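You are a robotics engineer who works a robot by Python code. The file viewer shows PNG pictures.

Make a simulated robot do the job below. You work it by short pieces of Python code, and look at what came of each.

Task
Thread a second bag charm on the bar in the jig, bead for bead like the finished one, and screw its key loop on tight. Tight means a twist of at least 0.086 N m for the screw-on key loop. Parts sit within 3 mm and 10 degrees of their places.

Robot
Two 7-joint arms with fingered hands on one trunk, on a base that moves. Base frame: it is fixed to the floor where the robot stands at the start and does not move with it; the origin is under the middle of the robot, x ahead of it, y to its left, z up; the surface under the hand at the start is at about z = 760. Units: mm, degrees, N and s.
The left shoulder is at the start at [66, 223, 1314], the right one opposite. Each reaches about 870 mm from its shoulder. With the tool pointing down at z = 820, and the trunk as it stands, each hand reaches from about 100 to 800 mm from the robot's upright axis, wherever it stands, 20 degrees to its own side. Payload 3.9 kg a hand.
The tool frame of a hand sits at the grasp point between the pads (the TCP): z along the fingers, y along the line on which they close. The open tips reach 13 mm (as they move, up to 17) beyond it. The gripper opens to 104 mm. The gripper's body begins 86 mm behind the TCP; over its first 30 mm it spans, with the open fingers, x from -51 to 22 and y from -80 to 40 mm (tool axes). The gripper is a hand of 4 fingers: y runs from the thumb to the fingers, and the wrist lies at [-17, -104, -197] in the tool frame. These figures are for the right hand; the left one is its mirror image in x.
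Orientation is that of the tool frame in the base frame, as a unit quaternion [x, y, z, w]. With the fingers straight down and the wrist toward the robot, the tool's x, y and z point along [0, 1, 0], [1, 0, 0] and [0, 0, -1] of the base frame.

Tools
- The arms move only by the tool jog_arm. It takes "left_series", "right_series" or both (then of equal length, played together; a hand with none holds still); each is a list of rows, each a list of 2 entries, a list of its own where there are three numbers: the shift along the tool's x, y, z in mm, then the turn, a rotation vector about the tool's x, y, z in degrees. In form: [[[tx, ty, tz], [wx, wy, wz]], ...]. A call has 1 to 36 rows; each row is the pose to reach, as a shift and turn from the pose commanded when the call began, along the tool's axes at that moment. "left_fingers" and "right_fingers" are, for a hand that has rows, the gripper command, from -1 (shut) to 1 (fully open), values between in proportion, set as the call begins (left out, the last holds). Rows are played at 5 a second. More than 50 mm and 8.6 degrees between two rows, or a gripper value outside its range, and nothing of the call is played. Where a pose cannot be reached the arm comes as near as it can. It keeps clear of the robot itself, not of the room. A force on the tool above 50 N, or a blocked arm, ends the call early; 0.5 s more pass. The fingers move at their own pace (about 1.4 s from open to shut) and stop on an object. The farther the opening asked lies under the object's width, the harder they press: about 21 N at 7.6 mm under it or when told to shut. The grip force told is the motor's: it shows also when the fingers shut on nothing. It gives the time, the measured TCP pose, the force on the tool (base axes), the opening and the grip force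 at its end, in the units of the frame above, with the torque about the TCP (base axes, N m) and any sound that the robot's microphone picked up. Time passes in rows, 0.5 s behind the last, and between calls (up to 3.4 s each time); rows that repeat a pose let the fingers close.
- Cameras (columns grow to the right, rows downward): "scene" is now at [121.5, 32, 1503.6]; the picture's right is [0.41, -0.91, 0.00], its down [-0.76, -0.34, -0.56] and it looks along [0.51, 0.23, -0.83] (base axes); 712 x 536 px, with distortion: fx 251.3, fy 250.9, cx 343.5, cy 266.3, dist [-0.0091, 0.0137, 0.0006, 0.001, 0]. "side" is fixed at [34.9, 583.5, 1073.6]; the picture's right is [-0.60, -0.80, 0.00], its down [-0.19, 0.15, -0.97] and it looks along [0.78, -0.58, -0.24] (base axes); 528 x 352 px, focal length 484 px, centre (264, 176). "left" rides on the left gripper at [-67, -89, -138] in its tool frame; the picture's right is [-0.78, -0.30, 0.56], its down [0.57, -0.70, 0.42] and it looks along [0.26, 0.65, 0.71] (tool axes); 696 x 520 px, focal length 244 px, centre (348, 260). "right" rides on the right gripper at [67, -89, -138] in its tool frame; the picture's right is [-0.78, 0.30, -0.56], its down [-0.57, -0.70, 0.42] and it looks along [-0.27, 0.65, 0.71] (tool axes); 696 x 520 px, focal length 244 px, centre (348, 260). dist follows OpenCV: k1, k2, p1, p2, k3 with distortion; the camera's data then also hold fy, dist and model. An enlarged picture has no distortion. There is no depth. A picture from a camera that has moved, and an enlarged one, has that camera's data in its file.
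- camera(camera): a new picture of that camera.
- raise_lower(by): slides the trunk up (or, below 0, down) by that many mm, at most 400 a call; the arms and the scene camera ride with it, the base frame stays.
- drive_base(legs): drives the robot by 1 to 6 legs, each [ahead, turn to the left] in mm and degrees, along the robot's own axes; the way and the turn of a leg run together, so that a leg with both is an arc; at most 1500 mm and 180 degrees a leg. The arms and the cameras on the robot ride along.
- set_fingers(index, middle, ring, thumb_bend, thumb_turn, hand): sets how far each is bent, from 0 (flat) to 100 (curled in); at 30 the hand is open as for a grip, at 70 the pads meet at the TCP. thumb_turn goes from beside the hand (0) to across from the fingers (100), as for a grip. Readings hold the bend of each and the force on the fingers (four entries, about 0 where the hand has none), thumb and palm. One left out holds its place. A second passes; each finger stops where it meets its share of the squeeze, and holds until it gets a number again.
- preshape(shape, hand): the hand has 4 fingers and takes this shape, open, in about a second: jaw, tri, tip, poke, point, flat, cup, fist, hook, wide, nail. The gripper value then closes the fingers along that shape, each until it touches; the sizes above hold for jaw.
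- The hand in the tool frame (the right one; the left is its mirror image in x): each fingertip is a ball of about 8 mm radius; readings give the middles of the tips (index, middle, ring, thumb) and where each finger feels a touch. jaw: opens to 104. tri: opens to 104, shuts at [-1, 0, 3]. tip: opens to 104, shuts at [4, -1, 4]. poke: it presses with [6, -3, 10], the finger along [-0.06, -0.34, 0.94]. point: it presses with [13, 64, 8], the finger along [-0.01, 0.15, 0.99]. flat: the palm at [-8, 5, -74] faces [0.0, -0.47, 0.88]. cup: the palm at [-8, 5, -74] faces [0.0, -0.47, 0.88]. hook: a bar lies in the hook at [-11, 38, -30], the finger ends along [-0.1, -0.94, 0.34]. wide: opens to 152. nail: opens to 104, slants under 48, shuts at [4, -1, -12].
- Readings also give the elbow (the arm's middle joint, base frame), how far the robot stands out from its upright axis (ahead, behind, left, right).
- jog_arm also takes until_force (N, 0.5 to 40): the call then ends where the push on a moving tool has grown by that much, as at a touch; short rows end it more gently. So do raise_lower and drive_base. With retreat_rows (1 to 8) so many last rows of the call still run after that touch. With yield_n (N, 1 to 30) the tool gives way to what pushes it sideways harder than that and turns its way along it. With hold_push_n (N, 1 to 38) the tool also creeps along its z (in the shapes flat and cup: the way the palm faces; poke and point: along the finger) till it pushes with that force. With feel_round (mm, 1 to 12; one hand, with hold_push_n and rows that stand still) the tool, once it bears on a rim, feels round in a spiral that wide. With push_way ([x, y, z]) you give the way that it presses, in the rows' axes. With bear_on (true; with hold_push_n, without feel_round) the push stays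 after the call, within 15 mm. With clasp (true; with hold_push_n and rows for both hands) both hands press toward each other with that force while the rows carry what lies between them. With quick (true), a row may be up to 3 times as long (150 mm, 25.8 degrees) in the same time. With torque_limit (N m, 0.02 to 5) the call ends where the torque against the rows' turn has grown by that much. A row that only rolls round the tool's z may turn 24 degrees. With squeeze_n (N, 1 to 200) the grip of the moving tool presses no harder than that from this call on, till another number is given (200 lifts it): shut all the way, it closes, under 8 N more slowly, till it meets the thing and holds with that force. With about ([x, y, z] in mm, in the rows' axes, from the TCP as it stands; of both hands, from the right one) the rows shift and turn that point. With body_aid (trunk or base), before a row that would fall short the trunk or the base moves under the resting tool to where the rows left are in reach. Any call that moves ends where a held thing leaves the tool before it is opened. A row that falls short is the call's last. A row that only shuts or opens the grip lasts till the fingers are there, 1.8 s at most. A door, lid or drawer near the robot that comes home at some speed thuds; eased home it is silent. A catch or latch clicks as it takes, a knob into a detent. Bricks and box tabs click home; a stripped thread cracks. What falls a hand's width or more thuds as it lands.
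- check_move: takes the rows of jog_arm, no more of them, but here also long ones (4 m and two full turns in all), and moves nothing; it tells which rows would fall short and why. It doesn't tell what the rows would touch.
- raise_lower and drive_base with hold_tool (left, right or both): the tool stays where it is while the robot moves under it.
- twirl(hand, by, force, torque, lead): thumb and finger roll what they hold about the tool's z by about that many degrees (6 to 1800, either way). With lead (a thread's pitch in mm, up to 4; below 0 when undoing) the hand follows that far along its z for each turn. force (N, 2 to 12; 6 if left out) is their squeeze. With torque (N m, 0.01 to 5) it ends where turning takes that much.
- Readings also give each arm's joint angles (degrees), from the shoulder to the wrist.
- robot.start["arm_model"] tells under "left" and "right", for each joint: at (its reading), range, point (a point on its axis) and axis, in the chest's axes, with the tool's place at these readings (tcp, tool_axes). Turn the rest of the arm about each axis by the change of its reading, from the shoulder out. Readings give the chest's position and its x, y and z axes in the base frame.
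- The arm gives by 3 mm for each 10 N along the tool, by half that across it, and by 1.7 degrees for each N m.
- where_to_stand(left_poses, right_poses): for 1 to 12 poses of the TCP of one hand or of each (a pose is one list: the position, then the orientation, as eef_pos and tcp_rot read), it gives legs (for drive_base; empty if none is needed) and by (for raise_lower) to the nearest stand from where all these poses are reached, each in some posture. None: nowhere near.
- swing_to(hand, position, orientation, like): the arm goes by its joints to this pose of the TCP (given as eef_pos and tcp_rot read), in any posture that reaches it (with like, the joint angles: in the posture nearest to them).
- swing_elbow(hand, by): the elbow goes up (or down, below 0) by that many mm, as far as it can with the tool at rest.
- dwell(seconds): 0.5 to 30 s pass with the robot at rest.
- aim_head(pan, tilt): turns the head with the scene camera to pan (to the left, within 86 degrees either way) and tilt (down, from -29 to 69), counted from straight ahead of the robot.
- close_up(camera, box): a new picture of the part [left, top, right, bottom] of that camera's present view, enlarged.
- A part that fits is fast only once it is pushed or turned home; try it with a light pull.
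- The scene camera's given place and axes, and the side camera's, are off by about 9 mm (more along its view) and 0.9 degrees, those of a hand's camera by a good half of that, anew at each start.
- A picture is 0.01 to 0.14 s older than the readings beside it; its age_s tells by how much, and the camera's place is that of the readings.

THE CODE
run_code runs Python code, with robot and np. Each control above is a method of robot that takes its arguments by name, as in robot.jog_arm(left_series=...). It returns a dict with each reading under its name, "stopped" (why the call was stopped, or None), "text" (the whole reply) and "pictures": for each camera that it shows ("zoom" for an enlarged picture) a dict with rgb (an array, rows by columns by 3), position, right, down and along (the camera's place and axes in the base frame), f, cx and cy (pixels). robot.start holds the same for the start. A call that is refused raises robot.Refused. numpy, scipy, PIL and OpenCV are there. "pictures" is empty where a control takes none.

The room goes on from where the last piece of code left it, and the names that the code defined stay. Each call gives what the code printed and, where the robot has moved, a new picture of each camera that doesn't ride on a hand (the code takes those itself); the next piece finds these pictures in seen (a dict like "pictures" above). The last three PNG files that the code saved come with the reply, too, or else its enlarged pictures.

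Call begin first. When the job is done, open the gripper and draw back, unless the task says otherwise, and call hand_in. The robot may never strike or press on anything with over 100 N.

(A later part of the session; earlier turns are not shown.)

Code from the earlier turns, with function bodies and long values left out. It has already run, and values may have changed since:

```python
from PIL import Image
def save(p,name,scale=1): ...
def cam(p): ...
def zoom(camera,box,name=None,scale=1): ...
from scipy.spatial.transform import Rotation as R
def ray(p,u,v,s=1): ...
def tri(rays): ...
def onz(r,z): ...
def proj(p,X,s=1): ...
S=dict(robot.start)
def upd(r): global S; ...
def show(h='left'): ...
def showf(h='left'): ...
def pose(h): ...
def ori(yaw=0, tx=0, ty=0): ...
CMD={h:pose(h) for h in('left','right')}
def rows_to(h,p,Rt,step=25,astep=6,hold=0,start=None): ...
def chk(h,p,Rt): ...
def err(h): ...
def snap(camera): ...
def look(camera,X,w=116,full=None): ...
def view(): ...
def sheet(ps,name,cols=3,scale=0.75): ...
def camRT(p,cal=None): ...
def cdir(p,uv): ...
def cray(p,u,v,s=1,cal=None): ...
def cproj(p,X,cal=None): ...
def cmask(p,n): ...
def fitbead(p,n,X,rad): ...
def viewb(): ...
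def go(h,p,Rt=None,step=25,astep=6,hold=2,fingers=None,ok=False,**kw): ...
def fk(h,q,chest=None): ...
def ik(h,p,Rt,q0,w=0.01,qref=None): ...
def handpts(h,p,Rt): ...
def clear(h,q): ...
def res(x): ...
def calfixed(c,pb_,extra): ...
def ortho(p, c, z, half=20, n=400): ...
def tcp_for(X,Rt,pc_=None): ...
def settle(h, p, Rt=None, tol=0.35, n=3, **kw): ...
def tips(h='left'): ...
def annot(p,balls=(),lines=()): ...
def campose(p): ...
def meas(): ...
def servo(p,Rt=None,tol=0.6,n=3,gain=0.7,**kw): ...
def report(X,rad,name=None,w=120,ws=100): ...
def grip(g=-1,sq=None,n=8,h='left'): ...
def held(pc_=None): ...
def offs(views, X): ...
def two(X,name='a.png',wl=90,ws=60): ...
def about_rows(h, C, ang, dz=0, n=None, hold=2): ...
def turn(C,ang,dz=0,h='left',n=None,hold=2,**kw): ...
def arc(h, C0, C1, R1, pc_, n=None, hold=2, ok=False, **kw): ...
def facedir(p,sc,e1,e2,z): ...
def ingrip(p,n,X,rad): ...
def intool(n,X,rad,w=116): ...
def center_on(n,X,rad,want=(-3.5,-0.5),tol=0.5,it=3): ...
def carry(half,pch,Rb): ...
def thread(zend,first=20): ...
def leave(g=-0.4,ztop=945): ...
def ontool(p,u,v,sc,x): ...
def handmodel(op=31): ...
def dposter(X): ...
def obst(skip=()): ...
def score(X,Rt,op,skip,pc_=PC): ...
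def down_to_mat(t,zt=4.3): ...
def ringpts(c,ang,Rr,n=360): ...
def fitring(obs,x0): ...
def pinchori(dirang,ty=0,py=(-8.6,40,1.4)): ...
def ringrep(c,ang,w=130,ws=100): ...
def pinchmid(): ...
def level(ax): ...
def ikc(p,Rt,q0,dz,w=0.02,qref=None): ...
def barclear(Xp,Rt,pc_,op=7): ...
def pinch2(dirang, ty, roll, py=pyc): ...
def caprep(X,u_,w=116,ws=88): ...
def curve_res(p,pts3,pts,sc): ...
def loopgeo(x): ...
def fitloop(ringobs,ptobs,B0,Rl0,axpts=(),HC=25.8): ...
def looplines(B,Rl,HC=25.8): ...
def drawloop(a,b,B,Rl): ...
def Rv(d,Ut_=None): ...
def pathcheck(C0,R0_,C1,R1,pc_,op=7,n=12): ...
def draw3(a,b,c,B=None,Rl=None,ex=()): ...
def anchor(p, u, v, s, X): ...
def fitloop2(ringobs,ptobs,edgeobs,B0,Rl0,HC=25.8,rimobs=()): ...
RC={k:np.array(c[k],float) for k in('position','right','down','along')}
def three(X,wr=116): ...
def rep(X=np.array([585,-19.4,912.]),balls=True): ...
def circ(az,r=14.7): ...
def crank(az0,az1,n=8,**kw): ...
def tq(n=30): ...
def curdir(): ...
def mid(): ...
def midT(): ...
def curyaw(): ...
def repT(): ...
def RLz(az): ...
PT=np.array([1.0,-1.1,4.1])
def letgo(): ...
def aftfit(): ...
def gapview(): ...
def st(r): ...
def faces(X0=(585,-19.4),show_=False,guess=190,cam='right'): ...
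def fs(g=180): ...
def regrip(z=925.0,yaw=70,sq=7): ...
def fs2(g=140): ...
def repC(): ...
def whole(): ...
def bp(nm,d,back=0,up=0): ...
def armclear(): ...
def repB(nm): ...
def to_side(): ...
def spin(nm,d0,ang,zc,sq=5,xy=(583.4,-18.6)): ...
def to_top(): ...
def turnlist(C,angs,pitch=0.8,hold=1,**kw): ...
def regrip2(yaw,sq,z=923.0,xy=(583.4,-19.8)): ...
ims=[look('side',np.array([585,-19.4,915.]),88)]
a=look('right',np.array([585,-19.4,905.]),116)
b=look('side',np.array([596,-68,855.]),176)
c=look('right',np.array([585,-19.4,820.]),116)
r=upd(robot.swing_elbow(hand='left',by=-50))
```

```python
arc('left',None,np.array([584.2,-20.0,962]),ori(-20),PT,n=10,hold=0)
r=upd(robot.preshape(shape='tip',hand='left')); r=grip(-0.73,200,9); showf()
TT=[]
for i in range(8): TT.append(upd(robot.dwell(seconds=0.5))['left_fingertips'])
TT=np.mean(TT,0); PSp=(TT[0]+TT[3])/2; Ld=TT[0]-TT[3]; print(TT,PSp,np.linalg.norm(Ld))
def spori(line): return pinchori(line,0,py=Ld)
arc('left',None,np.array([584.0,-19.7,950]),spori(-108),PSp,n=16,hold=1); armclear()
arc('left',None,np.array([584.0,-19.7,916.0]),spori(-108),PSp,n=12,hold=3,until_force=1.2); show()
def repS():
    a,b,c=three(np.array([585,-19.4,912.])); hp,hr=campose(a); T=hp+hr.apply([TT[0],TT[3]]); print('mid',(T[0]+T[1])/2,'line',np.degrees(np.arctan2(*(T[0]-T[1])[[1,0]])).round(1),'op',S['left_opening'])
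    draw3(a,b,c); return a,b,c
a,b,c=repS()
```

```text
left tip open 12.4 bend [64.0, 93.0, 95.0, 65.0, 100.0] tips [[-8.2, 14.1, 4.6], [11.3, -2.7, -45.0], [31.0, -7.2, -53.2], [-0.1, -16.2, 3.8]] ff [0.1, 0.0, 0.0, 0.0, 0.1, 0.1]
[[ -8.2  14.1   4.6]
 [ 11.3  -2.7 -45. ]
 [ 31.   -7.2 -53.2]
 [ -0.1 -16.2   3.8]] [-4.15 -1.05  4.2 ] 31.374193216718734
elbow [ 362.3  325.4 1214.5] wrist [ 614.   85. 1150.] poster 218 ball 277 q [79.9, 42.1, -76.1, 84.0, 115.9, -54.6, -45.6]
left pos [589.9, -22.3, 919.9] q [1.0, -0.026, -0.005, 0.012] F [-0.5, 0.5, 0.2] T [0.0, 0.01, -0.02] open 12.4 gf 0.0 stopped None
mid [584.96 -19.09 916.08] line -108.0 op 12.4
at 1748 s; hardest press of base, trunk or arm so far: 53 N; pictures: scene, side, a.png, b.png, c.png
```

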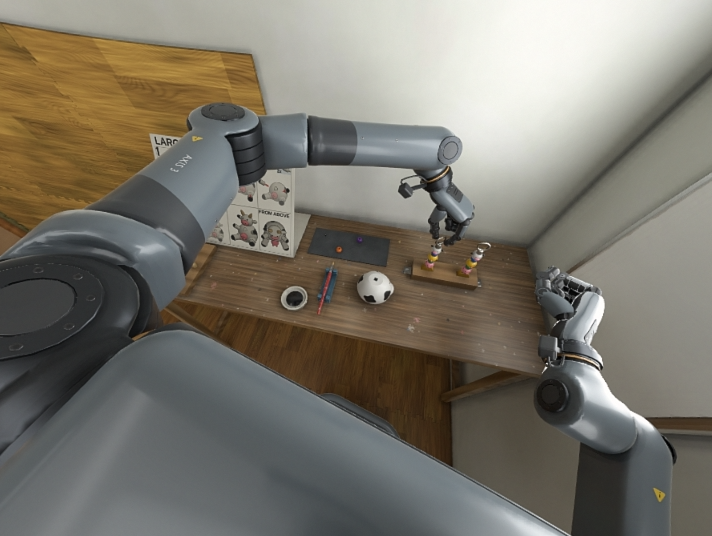

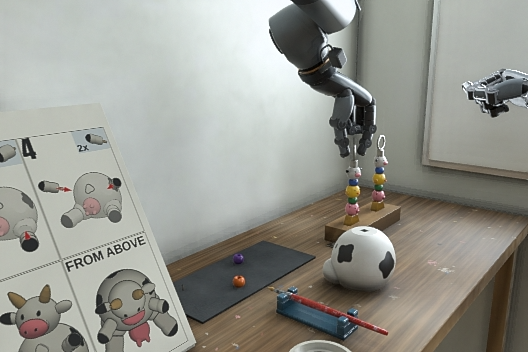

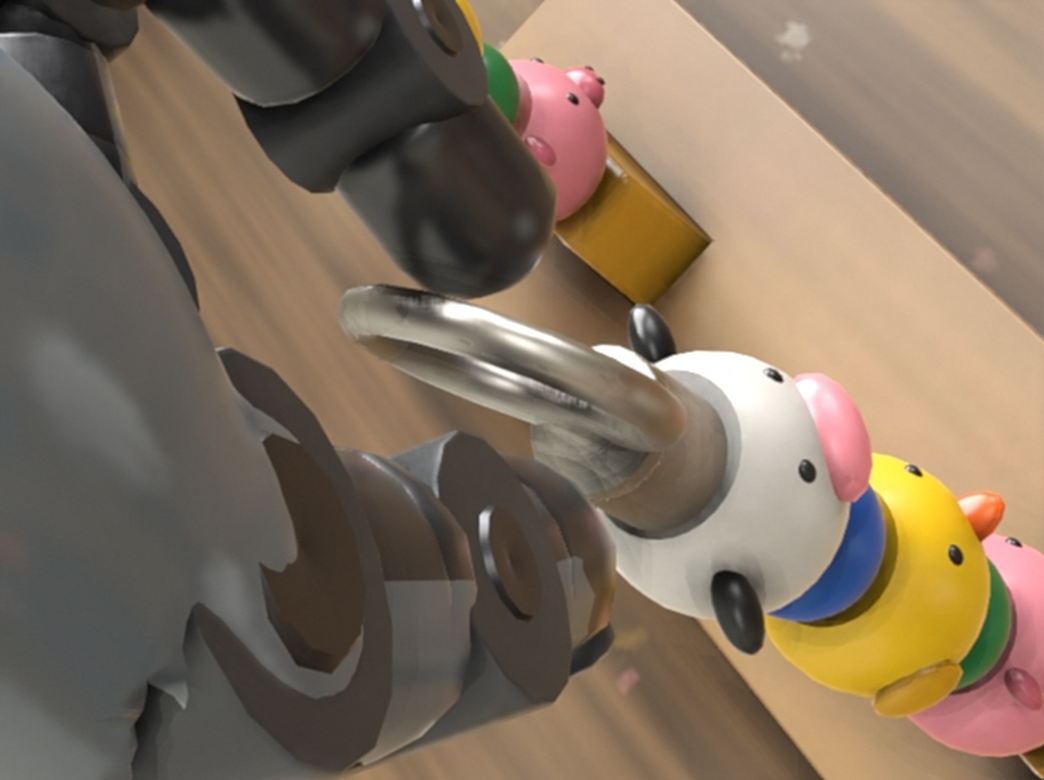

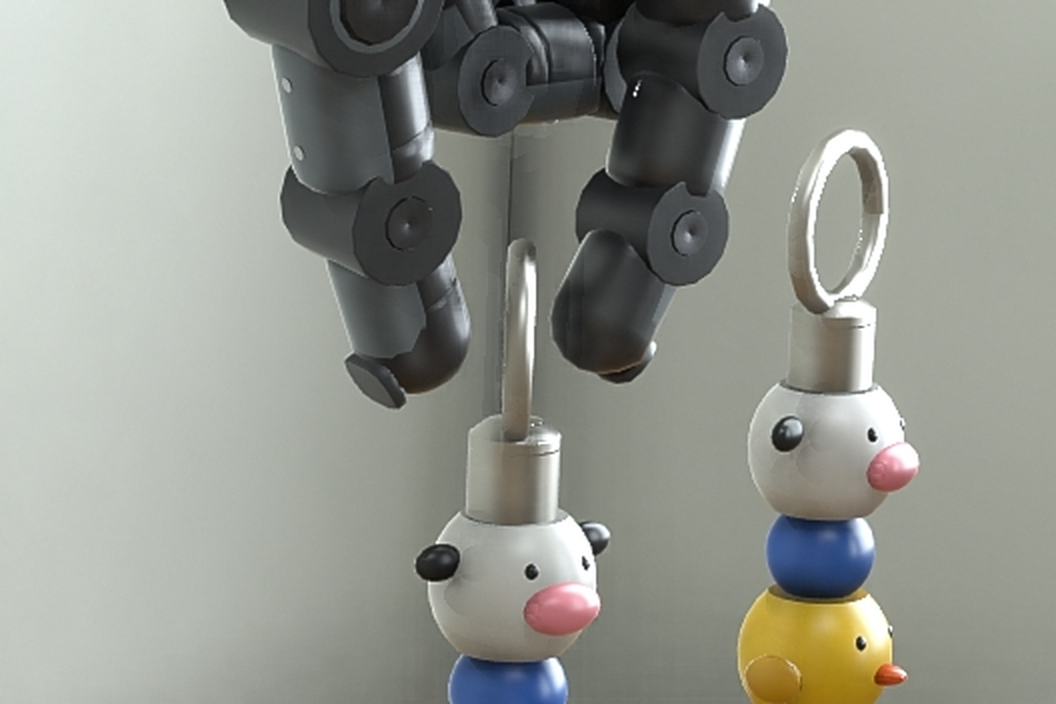

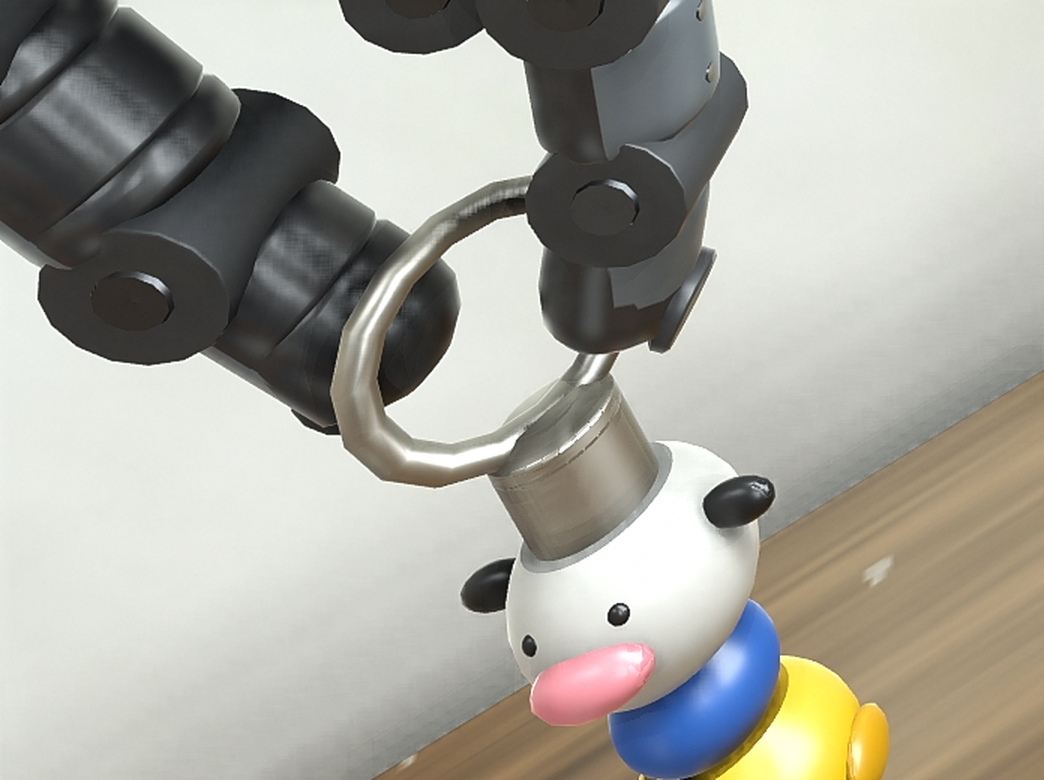

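```python
r=go('left',CMD['left'][0]+[-0.7,-0.7,0],step=1,hold=1)
r=grip(-0.82,200,7); showf()
TT=np.array(S['left_fingertips']); print(np.linalg.norm(TT[0]-TT[3]))
def midS(): return CMD['left'][0]+CMD['left'][1].apply(PSp)
Cc=midS(); print(Cc)
for an in(16,6,5):
    r=turn(Cc,an,0,n=max(2,int(an/2.5)),hold=2,torque_limit=0.1); st(r)
    if r['stopped'] or max(S['left_finger forces'])>2: break
a,b,c=repS()
```

```text
left tip open 8.4 bend [67.0, 93.0, 95.0, 67.0, 100.0] tips [[-7.7, 10.5, 3.7], [11.2, -2.9, -46.7], [31.0, -7.2, -53.2], [0.1, -13.2, 3.1]] ff [0.1, 0.0, 0.0, 0.0, 0.0, 0.0]
24.957764322951686
[583.3 -20.4 916. ]
yaw -77.0 ff [0.1, 0.0, 0.0, 0.1, 0.1] touch None F [-0.02, -0.21, 0.2] T [0.01, 0.01, 0.0] stop None 
yaw -71.0 ff [1.0, 0.1, 0.1, 0.1, 0.7] touch [[-0.6, 9.8, 4.1], None, None, [-6.9, -12.1, 0.4]] F [0.48, -0.2, -0.07] T [-0.01, 0.0, 0.02] stop None 
yaw -66.0 ff [2.1, 0.0, 0.1, 0.0, 1.9] touch [[-2.3, 9.9, 4.6], None, None, [-7.0, -13.0, 1.4]] F [0.09, -0.11, -0.02] T [0.01, 0.0, -0.1] stop None 
mid [584.9  -20.28 918.22] line -84.6 op 7.8
at 1754 s; hardest press of base, trunk or arm so far: 53 N; pictures: scene, side, a.png, b.png, c.png
```

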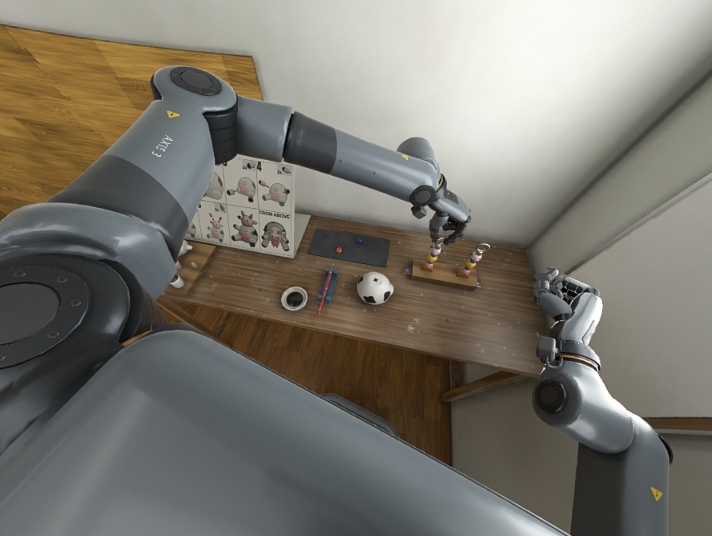

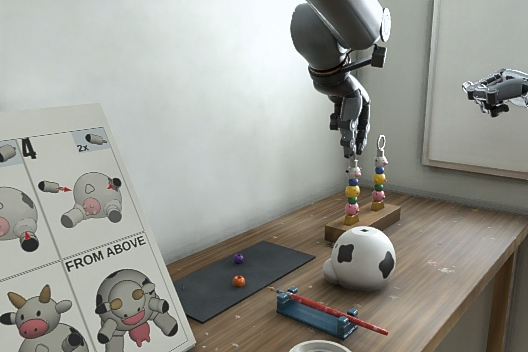

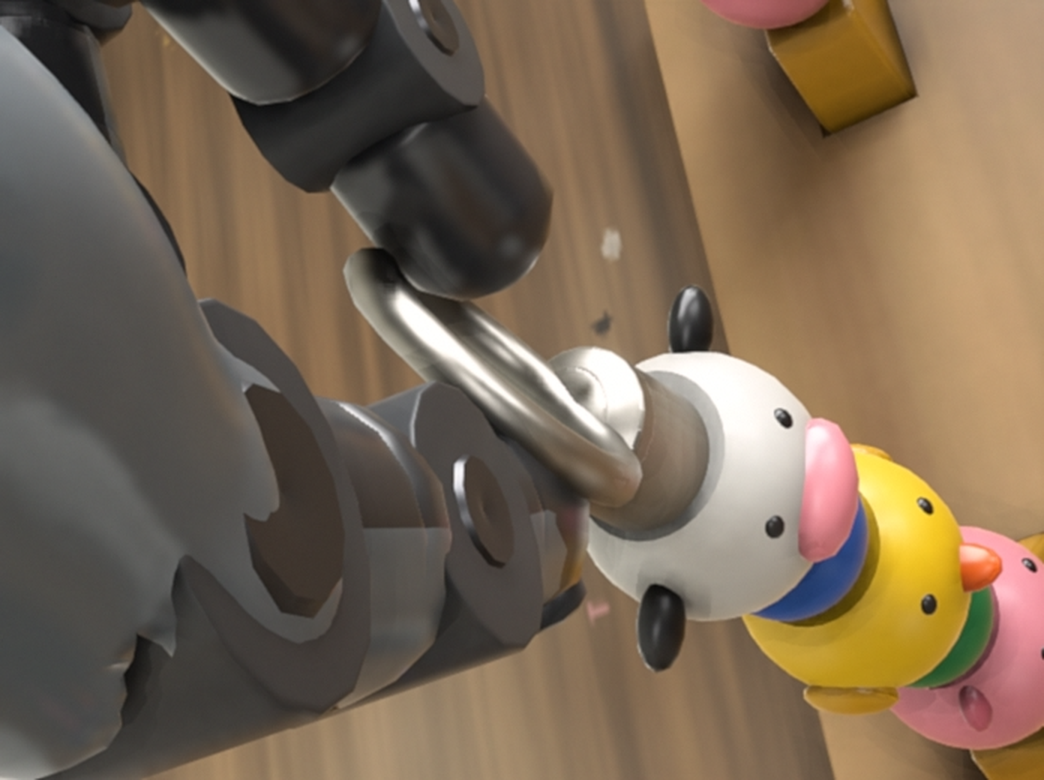

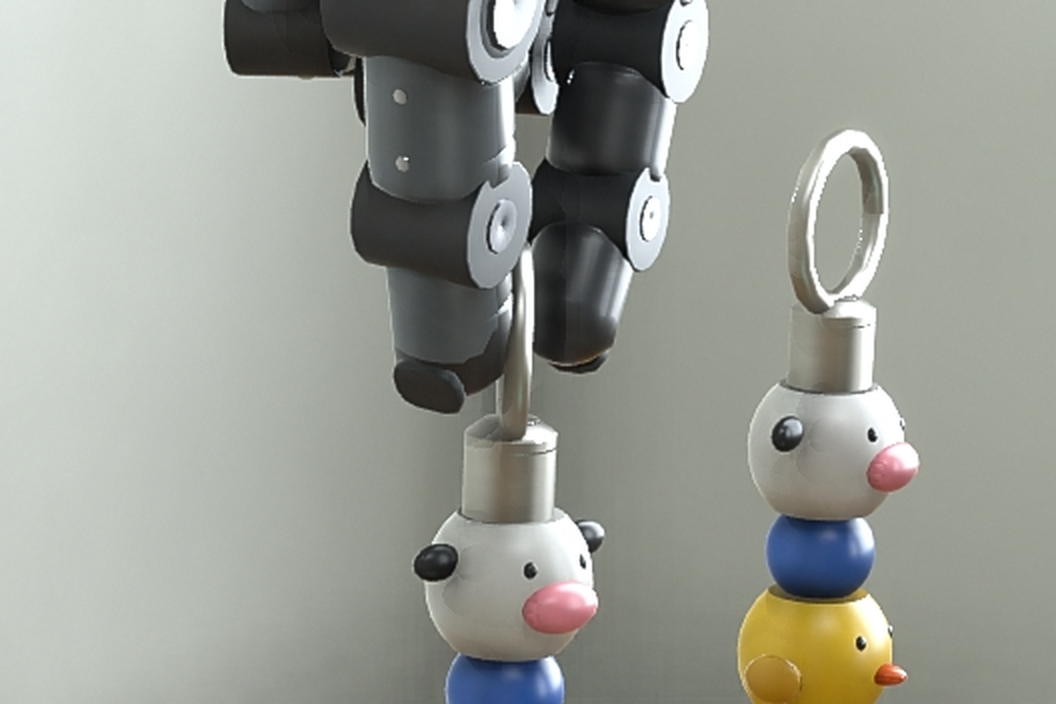

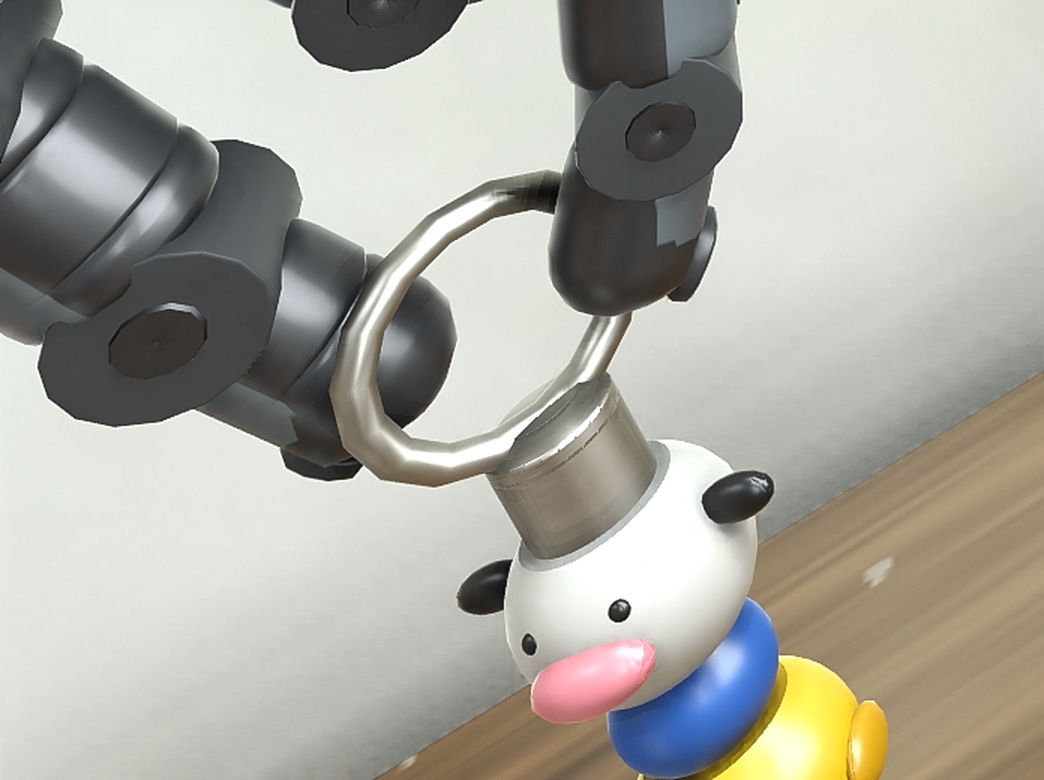

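```python
def stepinfo(r,n=4,g=185):
    Ts=[r['left_wrist_torque'][2]]+[upd(robot.dwell(seconds=0.5))['left_wrist_torque'][2] for i in range(n)]
    ff=r['left_finger forces']; print('yaw %.0f'%curyaw(),'T',Ts,'mean %.3f'%np.mean(Ts),'ff',ff[0],ff[4],'op',S['left_opening'],fs(g),r['stopped'] or '',[ (k,v) for k,v in r.items() if 'sound' in k or 'heard' in k])
for i in range(7):
    r=turn(Cc,6,0.013,n=3,hold=1,torque_limit=0.14); stepinfo(r)
    if r['stopped']: break
a,b,c=repS()
```

```text
yaw -60 T [-0.12, -0.11, -0.14, -0.11, -0.15] mean -0.126 ff 5.0 4.8 op 7.3 {'cow': 177.2, 'chick': 182.5, 'pig': 187.4}  []
yaw -54 T [-0.11, -0.11, -0.12, -0.12, -0.1] mean -0.112 ff 5.1 5.5 op 9.5 {'cow': 180.2, 'chick': 185.2, 'pig': 187.2}  []
yaw -48 T [-0.11, -0.12, -0.12, -0.06, -0.07] mean -0.096 ff 4.9 5.1 op 9.2 {'cow': 183.7, 'chick': 189.0, 'pig': 187.3}  []
yaw -42 T [-0.1, -0.09, -0.1, -0.1, -0.06] mean -0.090 ff 4.1 4.3 op 10.4 {'cow': 186.9, 'chick': 192.0, 'pig': 187.2}  []
yaw -36 T [-0.12, -0.09, -0.11, -0.12, -0.1] mean -0.108 ff 4.6 4.9 op 8.2 {'cow': 190.5, 'chick': 195.2, 'pig': 187.0}  []
yaw -30 T [-0.09, -0.08, -0.05, -0.01, -0.03] mean -0.052 ff 3.5 3.6 op 9.0 {'cow': 193.7, 'chick': 198.4, 'pig': 187.3}  []
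yaw -24 T [-0.07, -0.08, -0.1, -0.07, -0.06] mean -0.076 ff 3.8 4.2 op 7.3 {'cow': 197.3, 'chick': 201.6, 'pig': 187.5}  []
mid [584.09 -19.61 917.93] line -42.4 op 7.3
at 1776 s; hardest press of base, trunk or arm so far: 53 N; pictures: scene, side, a.png, b.png, c.png
```

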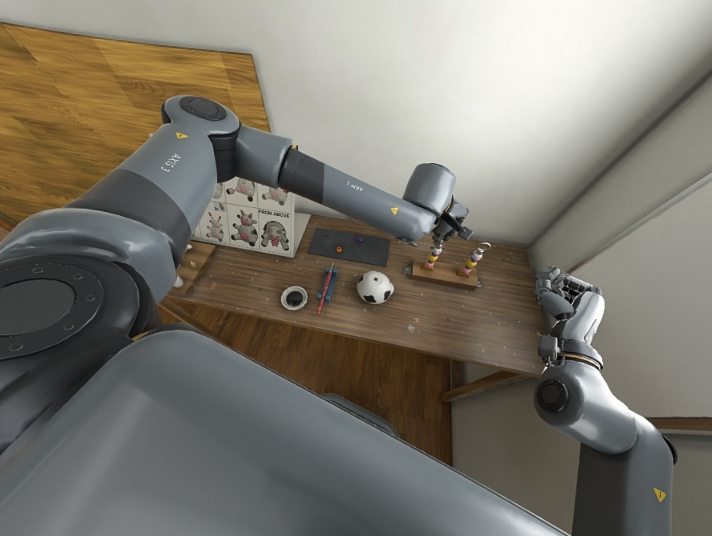

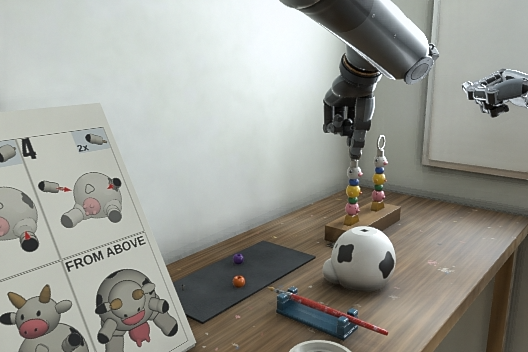

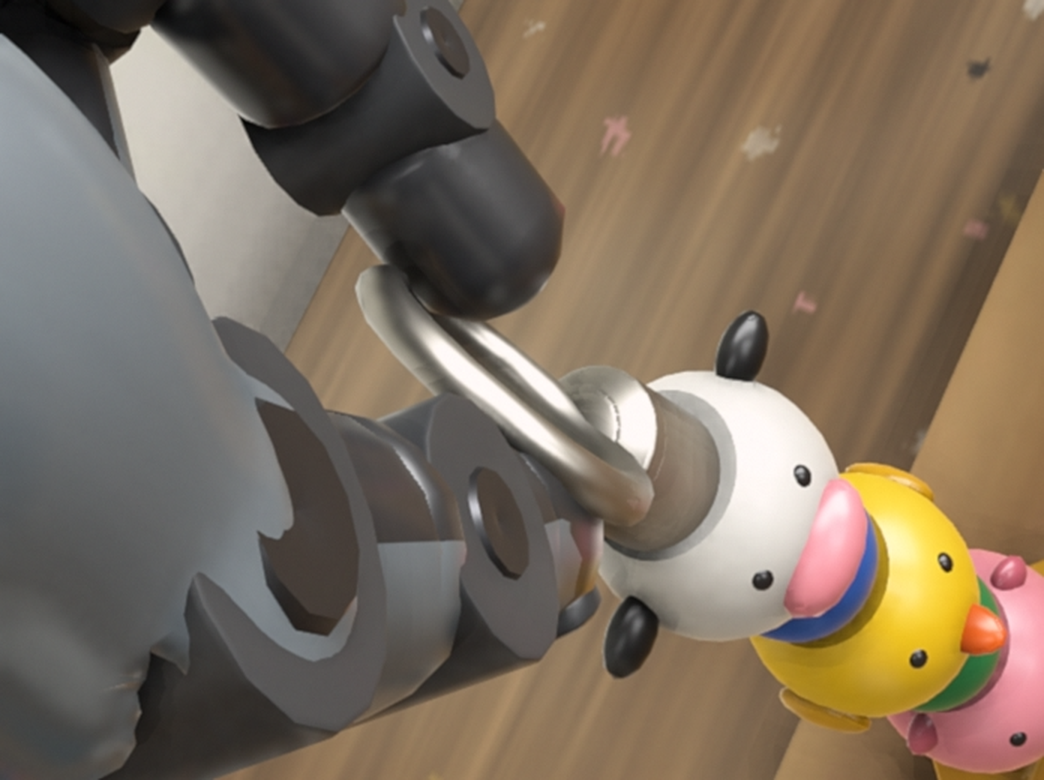

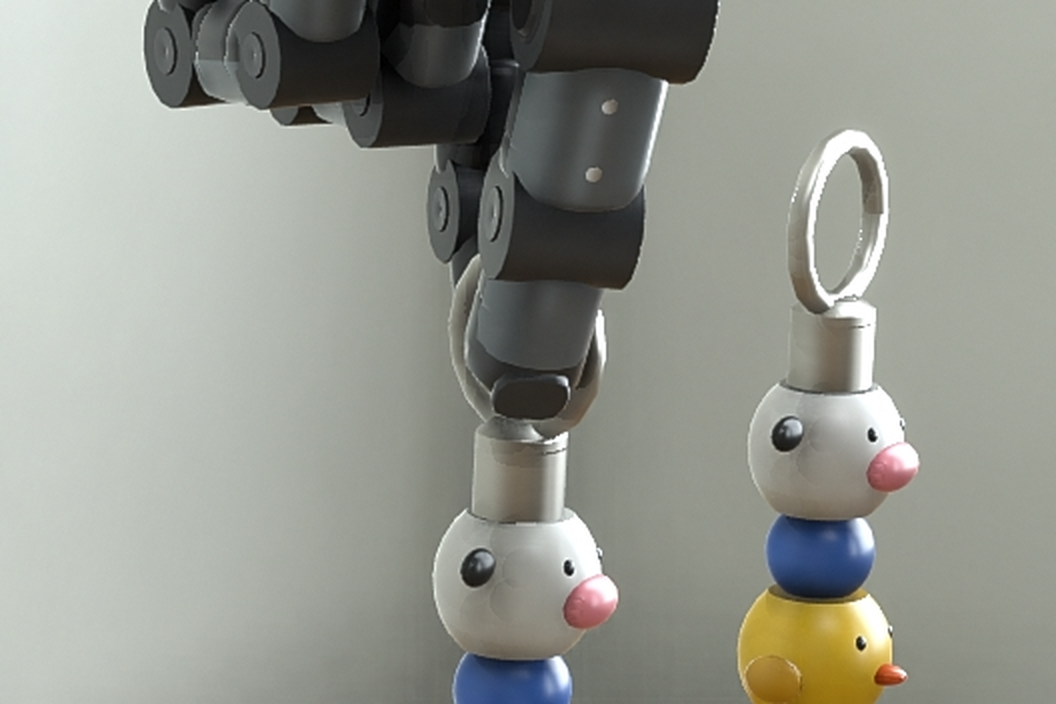

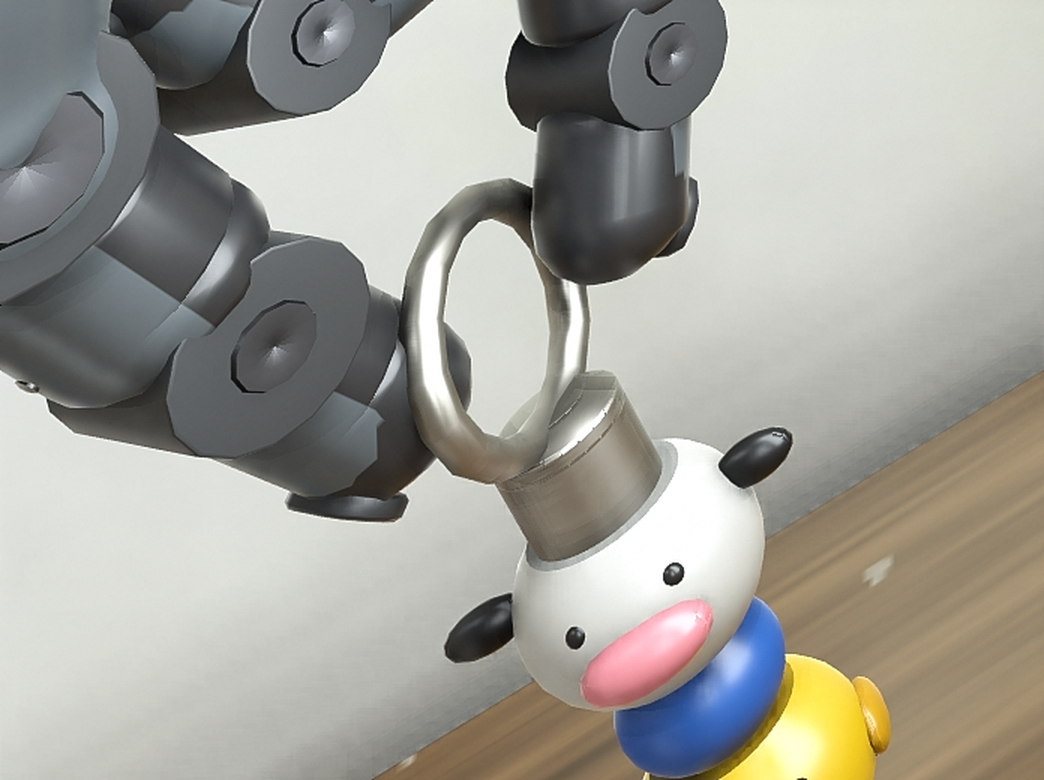

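```python
for i in range(2):
    r=turn(Cc,6,0.013,n=3,hold=1,torque_limit=0.14); stepinfo(r,g=200)
def sp_out(back):
    r=turn(midS(),back,0,n=8,hold=0); r=grip(-0.73,200,4)
    go('left',CMD['left'][0]+[0,0,34],step=4,hold=1,until_force=1.5)
def ringaz():
    # ring plane from the right camera: best fit of the wire's centre line
    X=np.array([584.3,-19.2,915.3]); p=look('right',X,116); 
    for k in RC: p[k]=RC[k]
    return p
sp_out(-28); print(fs(200))
a,b,c=repS()
```

```text
yaw -18 T [-0.1, -0.09, -0.11, -0.08, -0.1] mean -0.096 ff 3.9 4.2 op 11.7 {'cow': 201.3, 'chick': 205.5, 'pig': 187.7}  []
yaw -12 T [-0.11, -0.06, -0.08, -0.06, -0.09] mean -0.080 ff 4.2 4.5 op 8.4 {'cow': 204.5, 'chick': 209.0, 'pig': 187.6}  []
{'cow': 206.2, 'chick': 210.7, 'pig': 188.2}
mid [585.67 -21.72 952.35] line -58.4 op 14.6
at 1788 s; hardest press of base, trunk or arm so far: 53 N; pictures: scene, side, a.png, b.png, c.png
```

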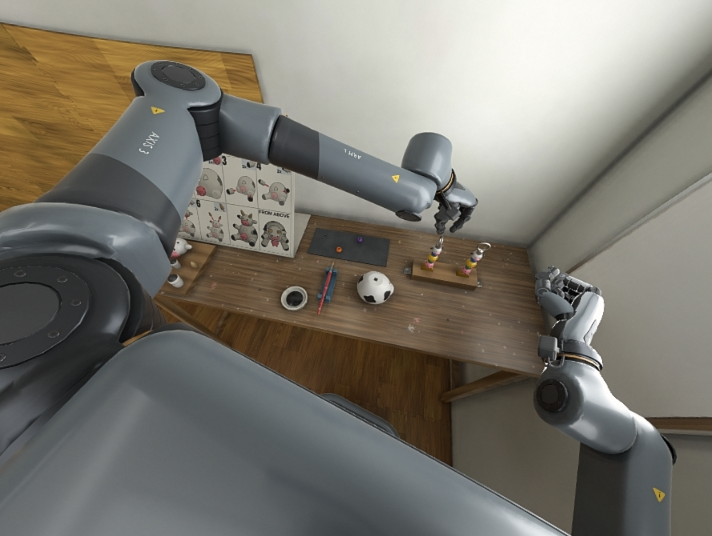

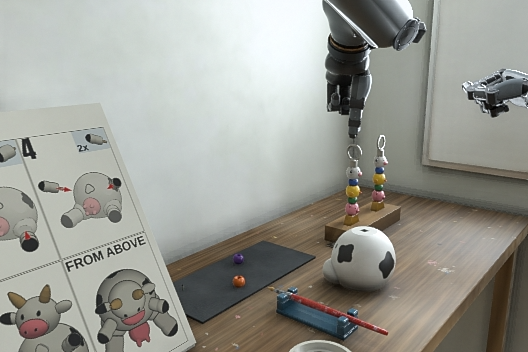

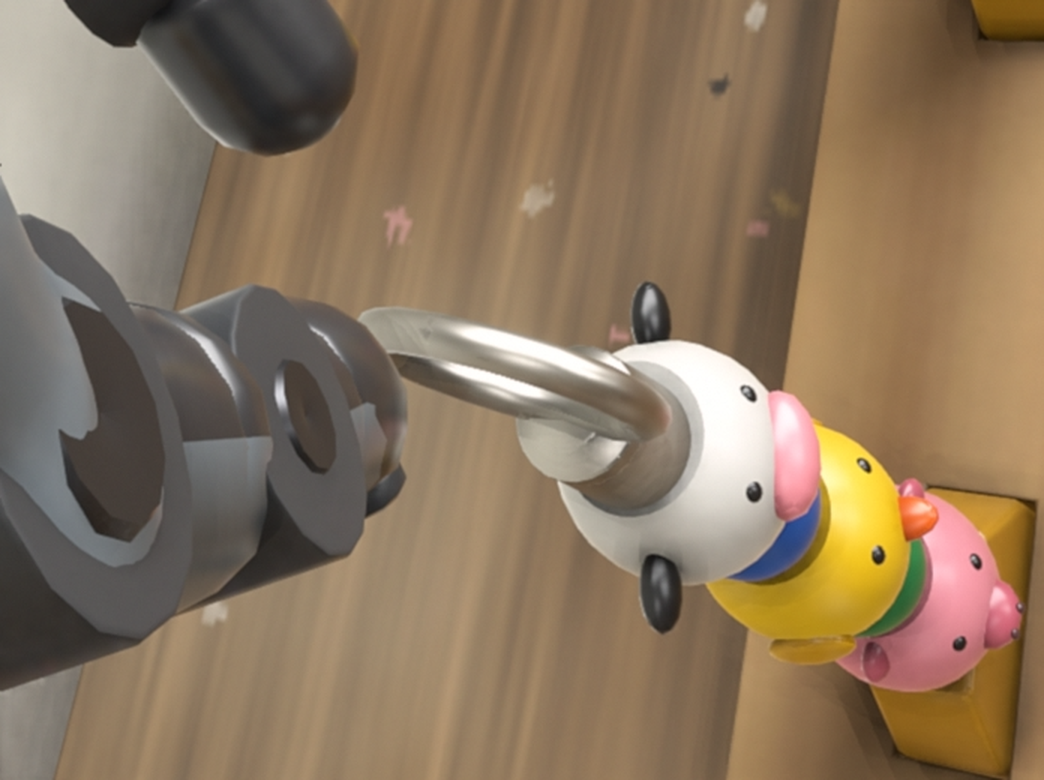

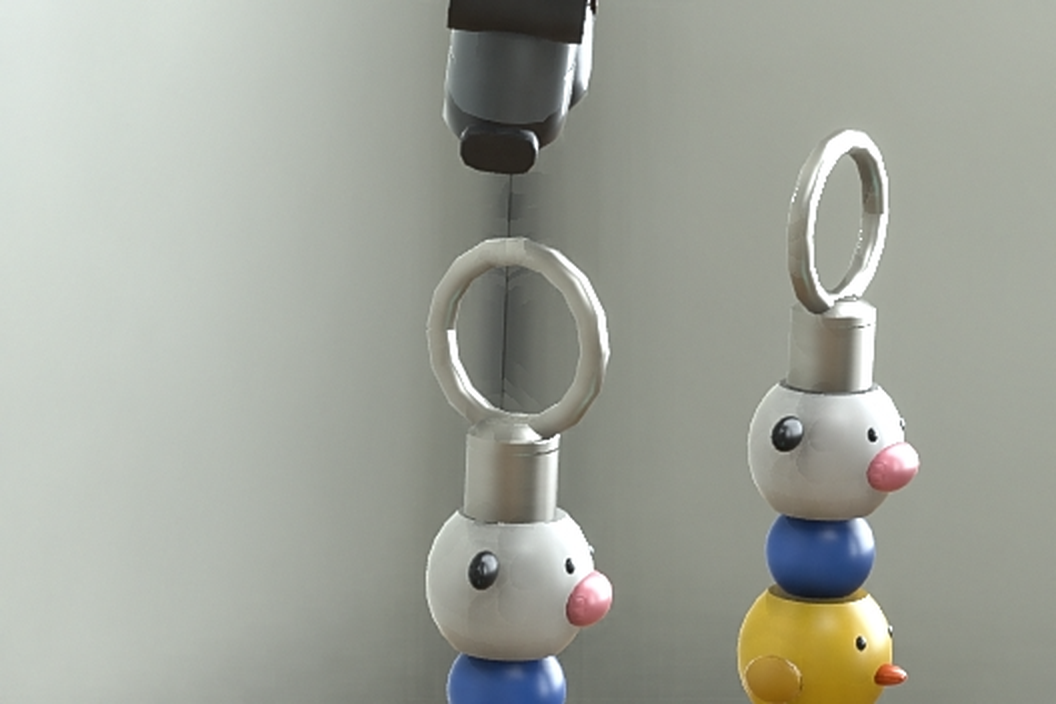

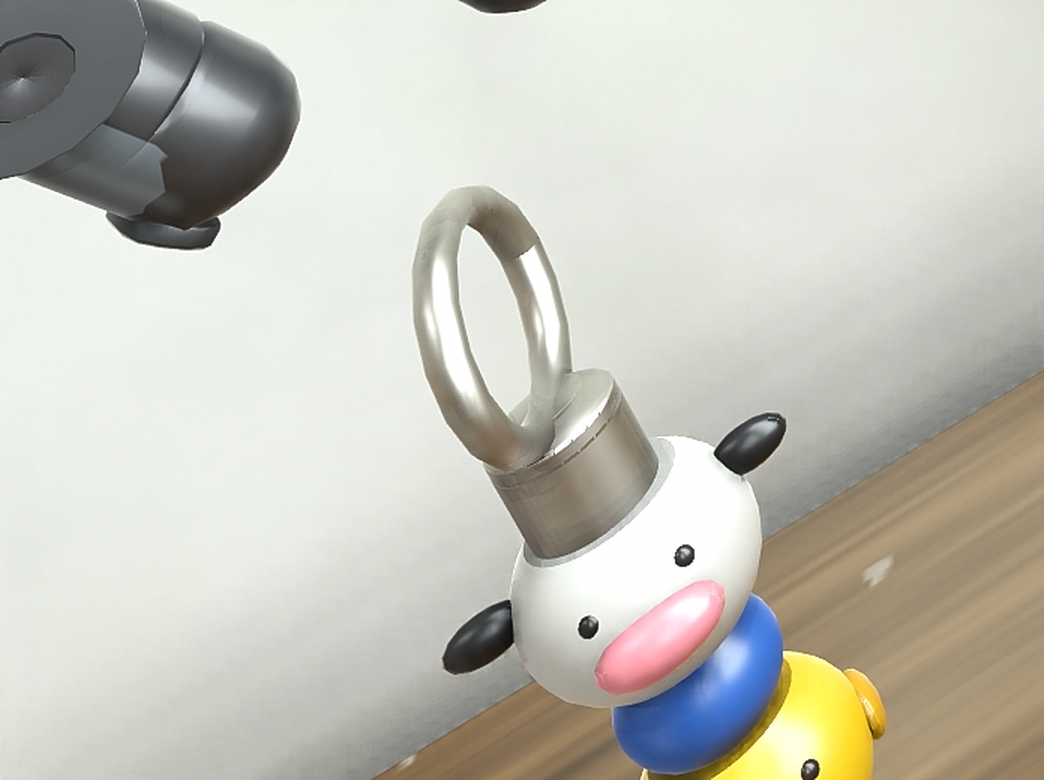

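```python
arc('left',None,np.array([583.5,-20.0,951]),spori(10),PSp,n=12,hold=0)
r=upd(robot.swing_elbow(hand='left',by=-50))
arc('left',None,np.array([583.0,-19.6,950]),spori(76),PSp,n=12,hold=1); armclear()
arc('left',None,np.array([582.8,-19.6,915.5]),spori(76),PSp,n=12,hold=3,until_force=1.2); show()
r=grip(-0.82,200,7); showf()
Cc=midS()
r=turn(Cc,-16,0,n=6,hold=2,torque_limit=0.06); st(r)
print(fs(200))
a,b,c=repS()
```

```text
elbow [ 373.6  157.7 1224.7] wrist [ 565. -129. 1147.] poster 333 ball 292 q [93.5, 11.6, -90.8, 66.8, 87.2, -110.6, 162.1]
left pos [580.4, -19.3, 919.2] q [-0.009, 1.0, 0.013, 0.002] F [0.0, 0.8, 0.1] T [-0.01, -0.02, 0.0] open 14.6 gf 0.1 stopped None
left tip open 9.6 bend [67.0, 93.0, 95.0, 67.0, 100.0] tips [[-8.0, 11.3, 3.6], [11.6, -2.7, -45.2], [31.0, -7.2, -53.2], [-0.2, -12.8, 3.3]] ff [0.1, 0.1, 0.0, 0.0, 0.0, 0.1]
yaw 75.0 ff [0.1, 0.0, 0.0, 0.0, 0.0] touch None F [0.33, -0.11, -0.02] T [0.0, 0.0, -0.01] stop None 
{'cow': 205.7, 'chick': 210.1, 'pig': 187.8}
mid [585.81 -19.58 915.8 ] line 56.8 op 9.5
at 1802 s; hardest press of base, trunk or arm so far: 53 N; pictures: scene, side, a.png, b.png, c.png
```

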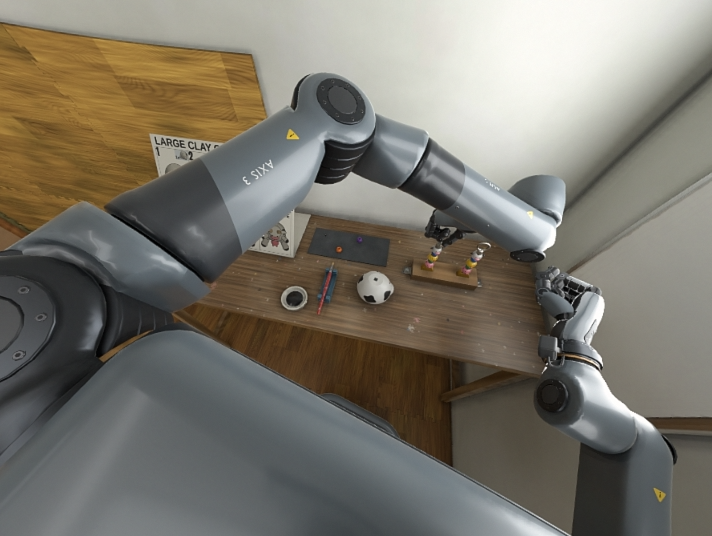

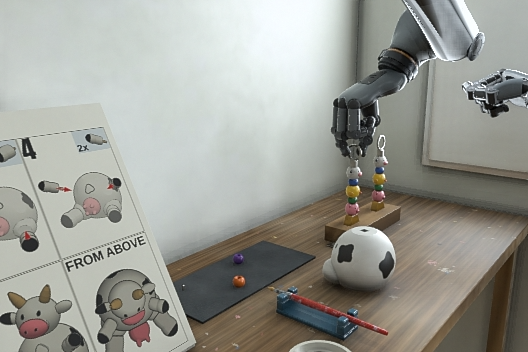

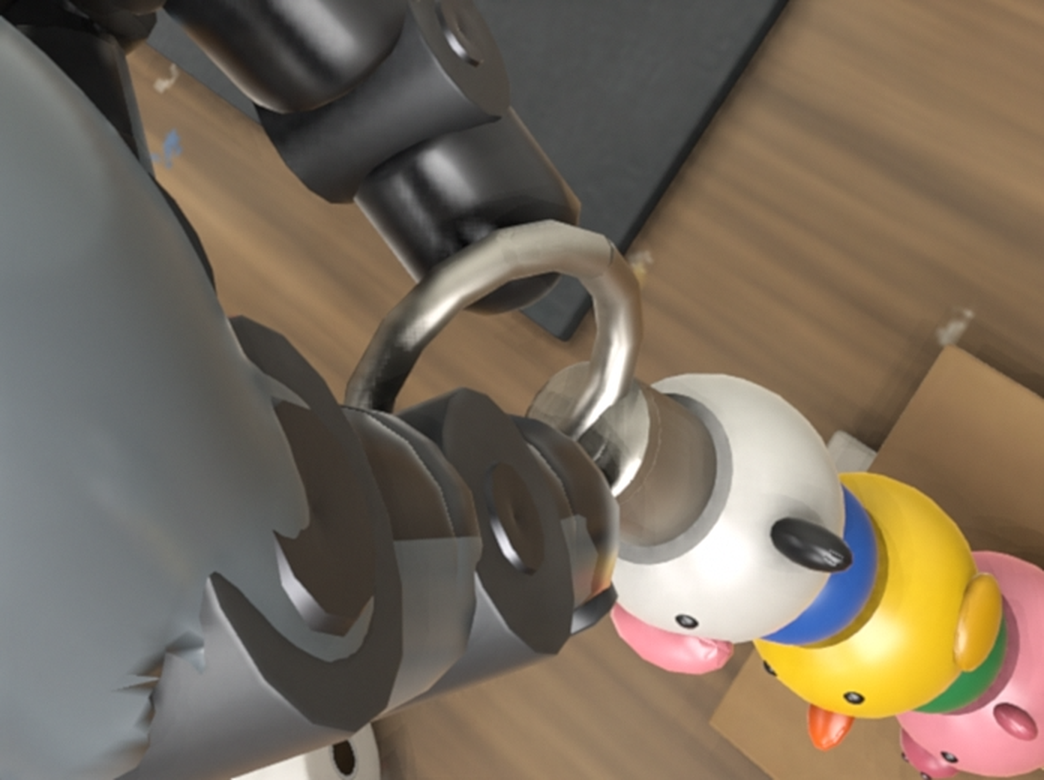

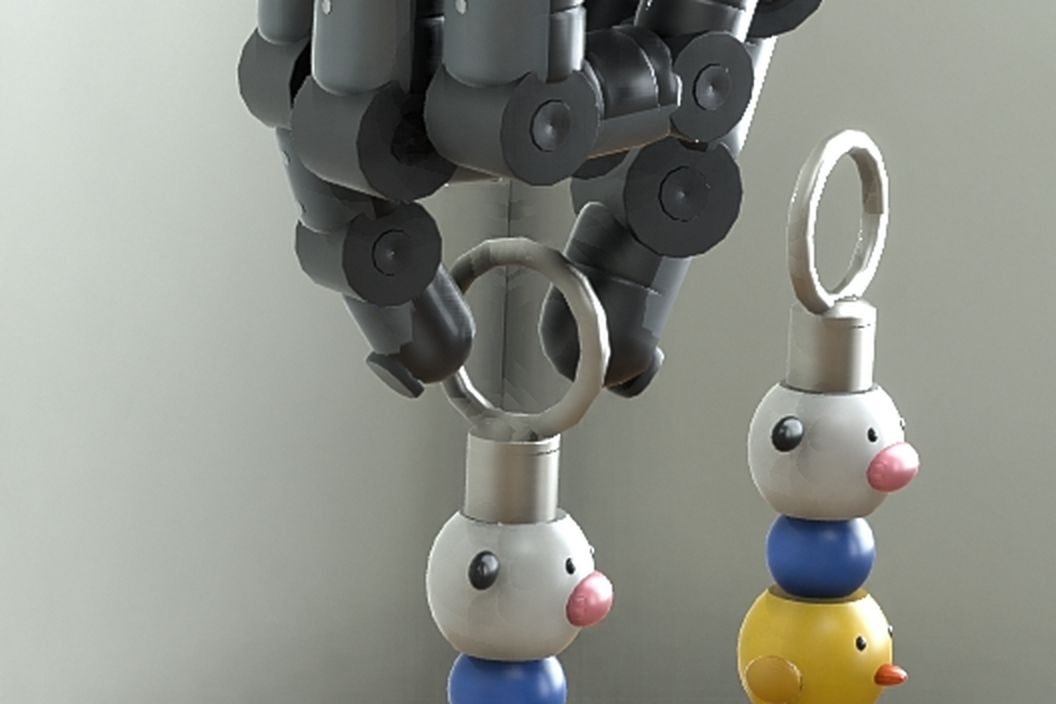

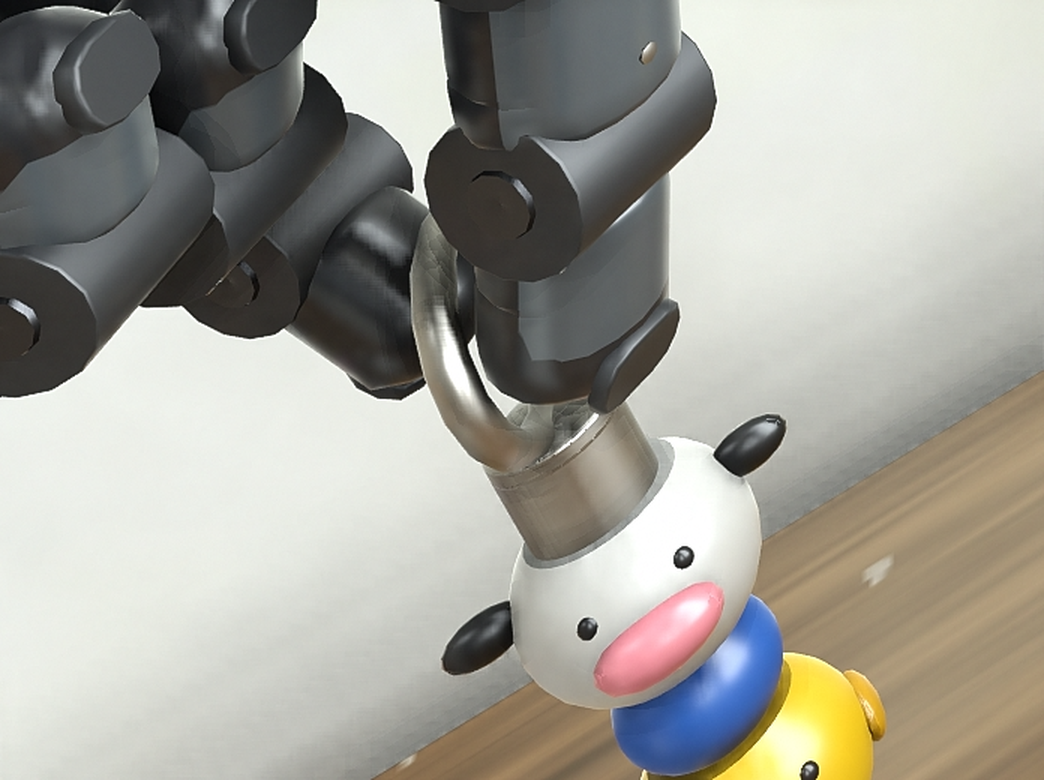

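```python
r=go('left',CMD['left'][0]+[-1.2,-0.6,0],step=1,hold=2); st(r)
def stroke(ang,n,drift=(0,0,0),**kw):
    C=midS(); p0,r0=CMD['left']; rows=[]
    for i in range(1,n+1):
        an=ang*i/n; Rz=R.from_euler('z',an,degrees=True); rt=Rz*r0; p=C+Rz.apply(p0-C)+[0,0,0.8*an/360]+np.array(drift)*i/n
        rows.append([r0.inv().apply(p-p0).tolist(),np.degrees((r0.inv()*rt).as_rotvec()).tolist()])
    r=upd(robot.jog_arm(left_series=rows,**kw)); pm,rm=pose('left')
    if r['stopped'] is None and np.linalg.norm(pm-p)<6: CMD['left']=(p,rt)
    else: CMD['left']=(pm,rm); print('!! stopped/short',r['stopped'],pm,p)
    return r
r=stroke(-97,13,drift=(1.6,-0.2,0),torque_limit=0.17); st(r); stepinfo(r,n=5,g=195)
a,b,c=repS()
```

```text
yaw 75.0 ff [0.0, 0.0, 0.0, 0.1, 0.1] touch None F [0.24, 0.29, -0.32] T [0.0, -0.01, 0.02] stop None 
yaw -22.0 ff [5.2, 0.0, 0.0, 0.0, 6.1] touch [[-12.3, 14.5, -3.5], None, None, [-1.0, -7.0, 2.7]] F None T [0.02, 0.07, 0.14] stop None 
yaw -22 T [0.14, 0.13, 0.08, 0.14, 0.07, 0.08] mean 0.107 ff 5.2 6.1 op 10.1 {'cow': 192.0, 'chick': 198.0, 'pig': 182.6}  []
mid [585.41 -21.18 916.54] line -40.1 op 10.1
at 1809 s; hardest press of base, trunk or arm so far: 53 N; pictures: scene, side, a.png, b.png, c.png
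```

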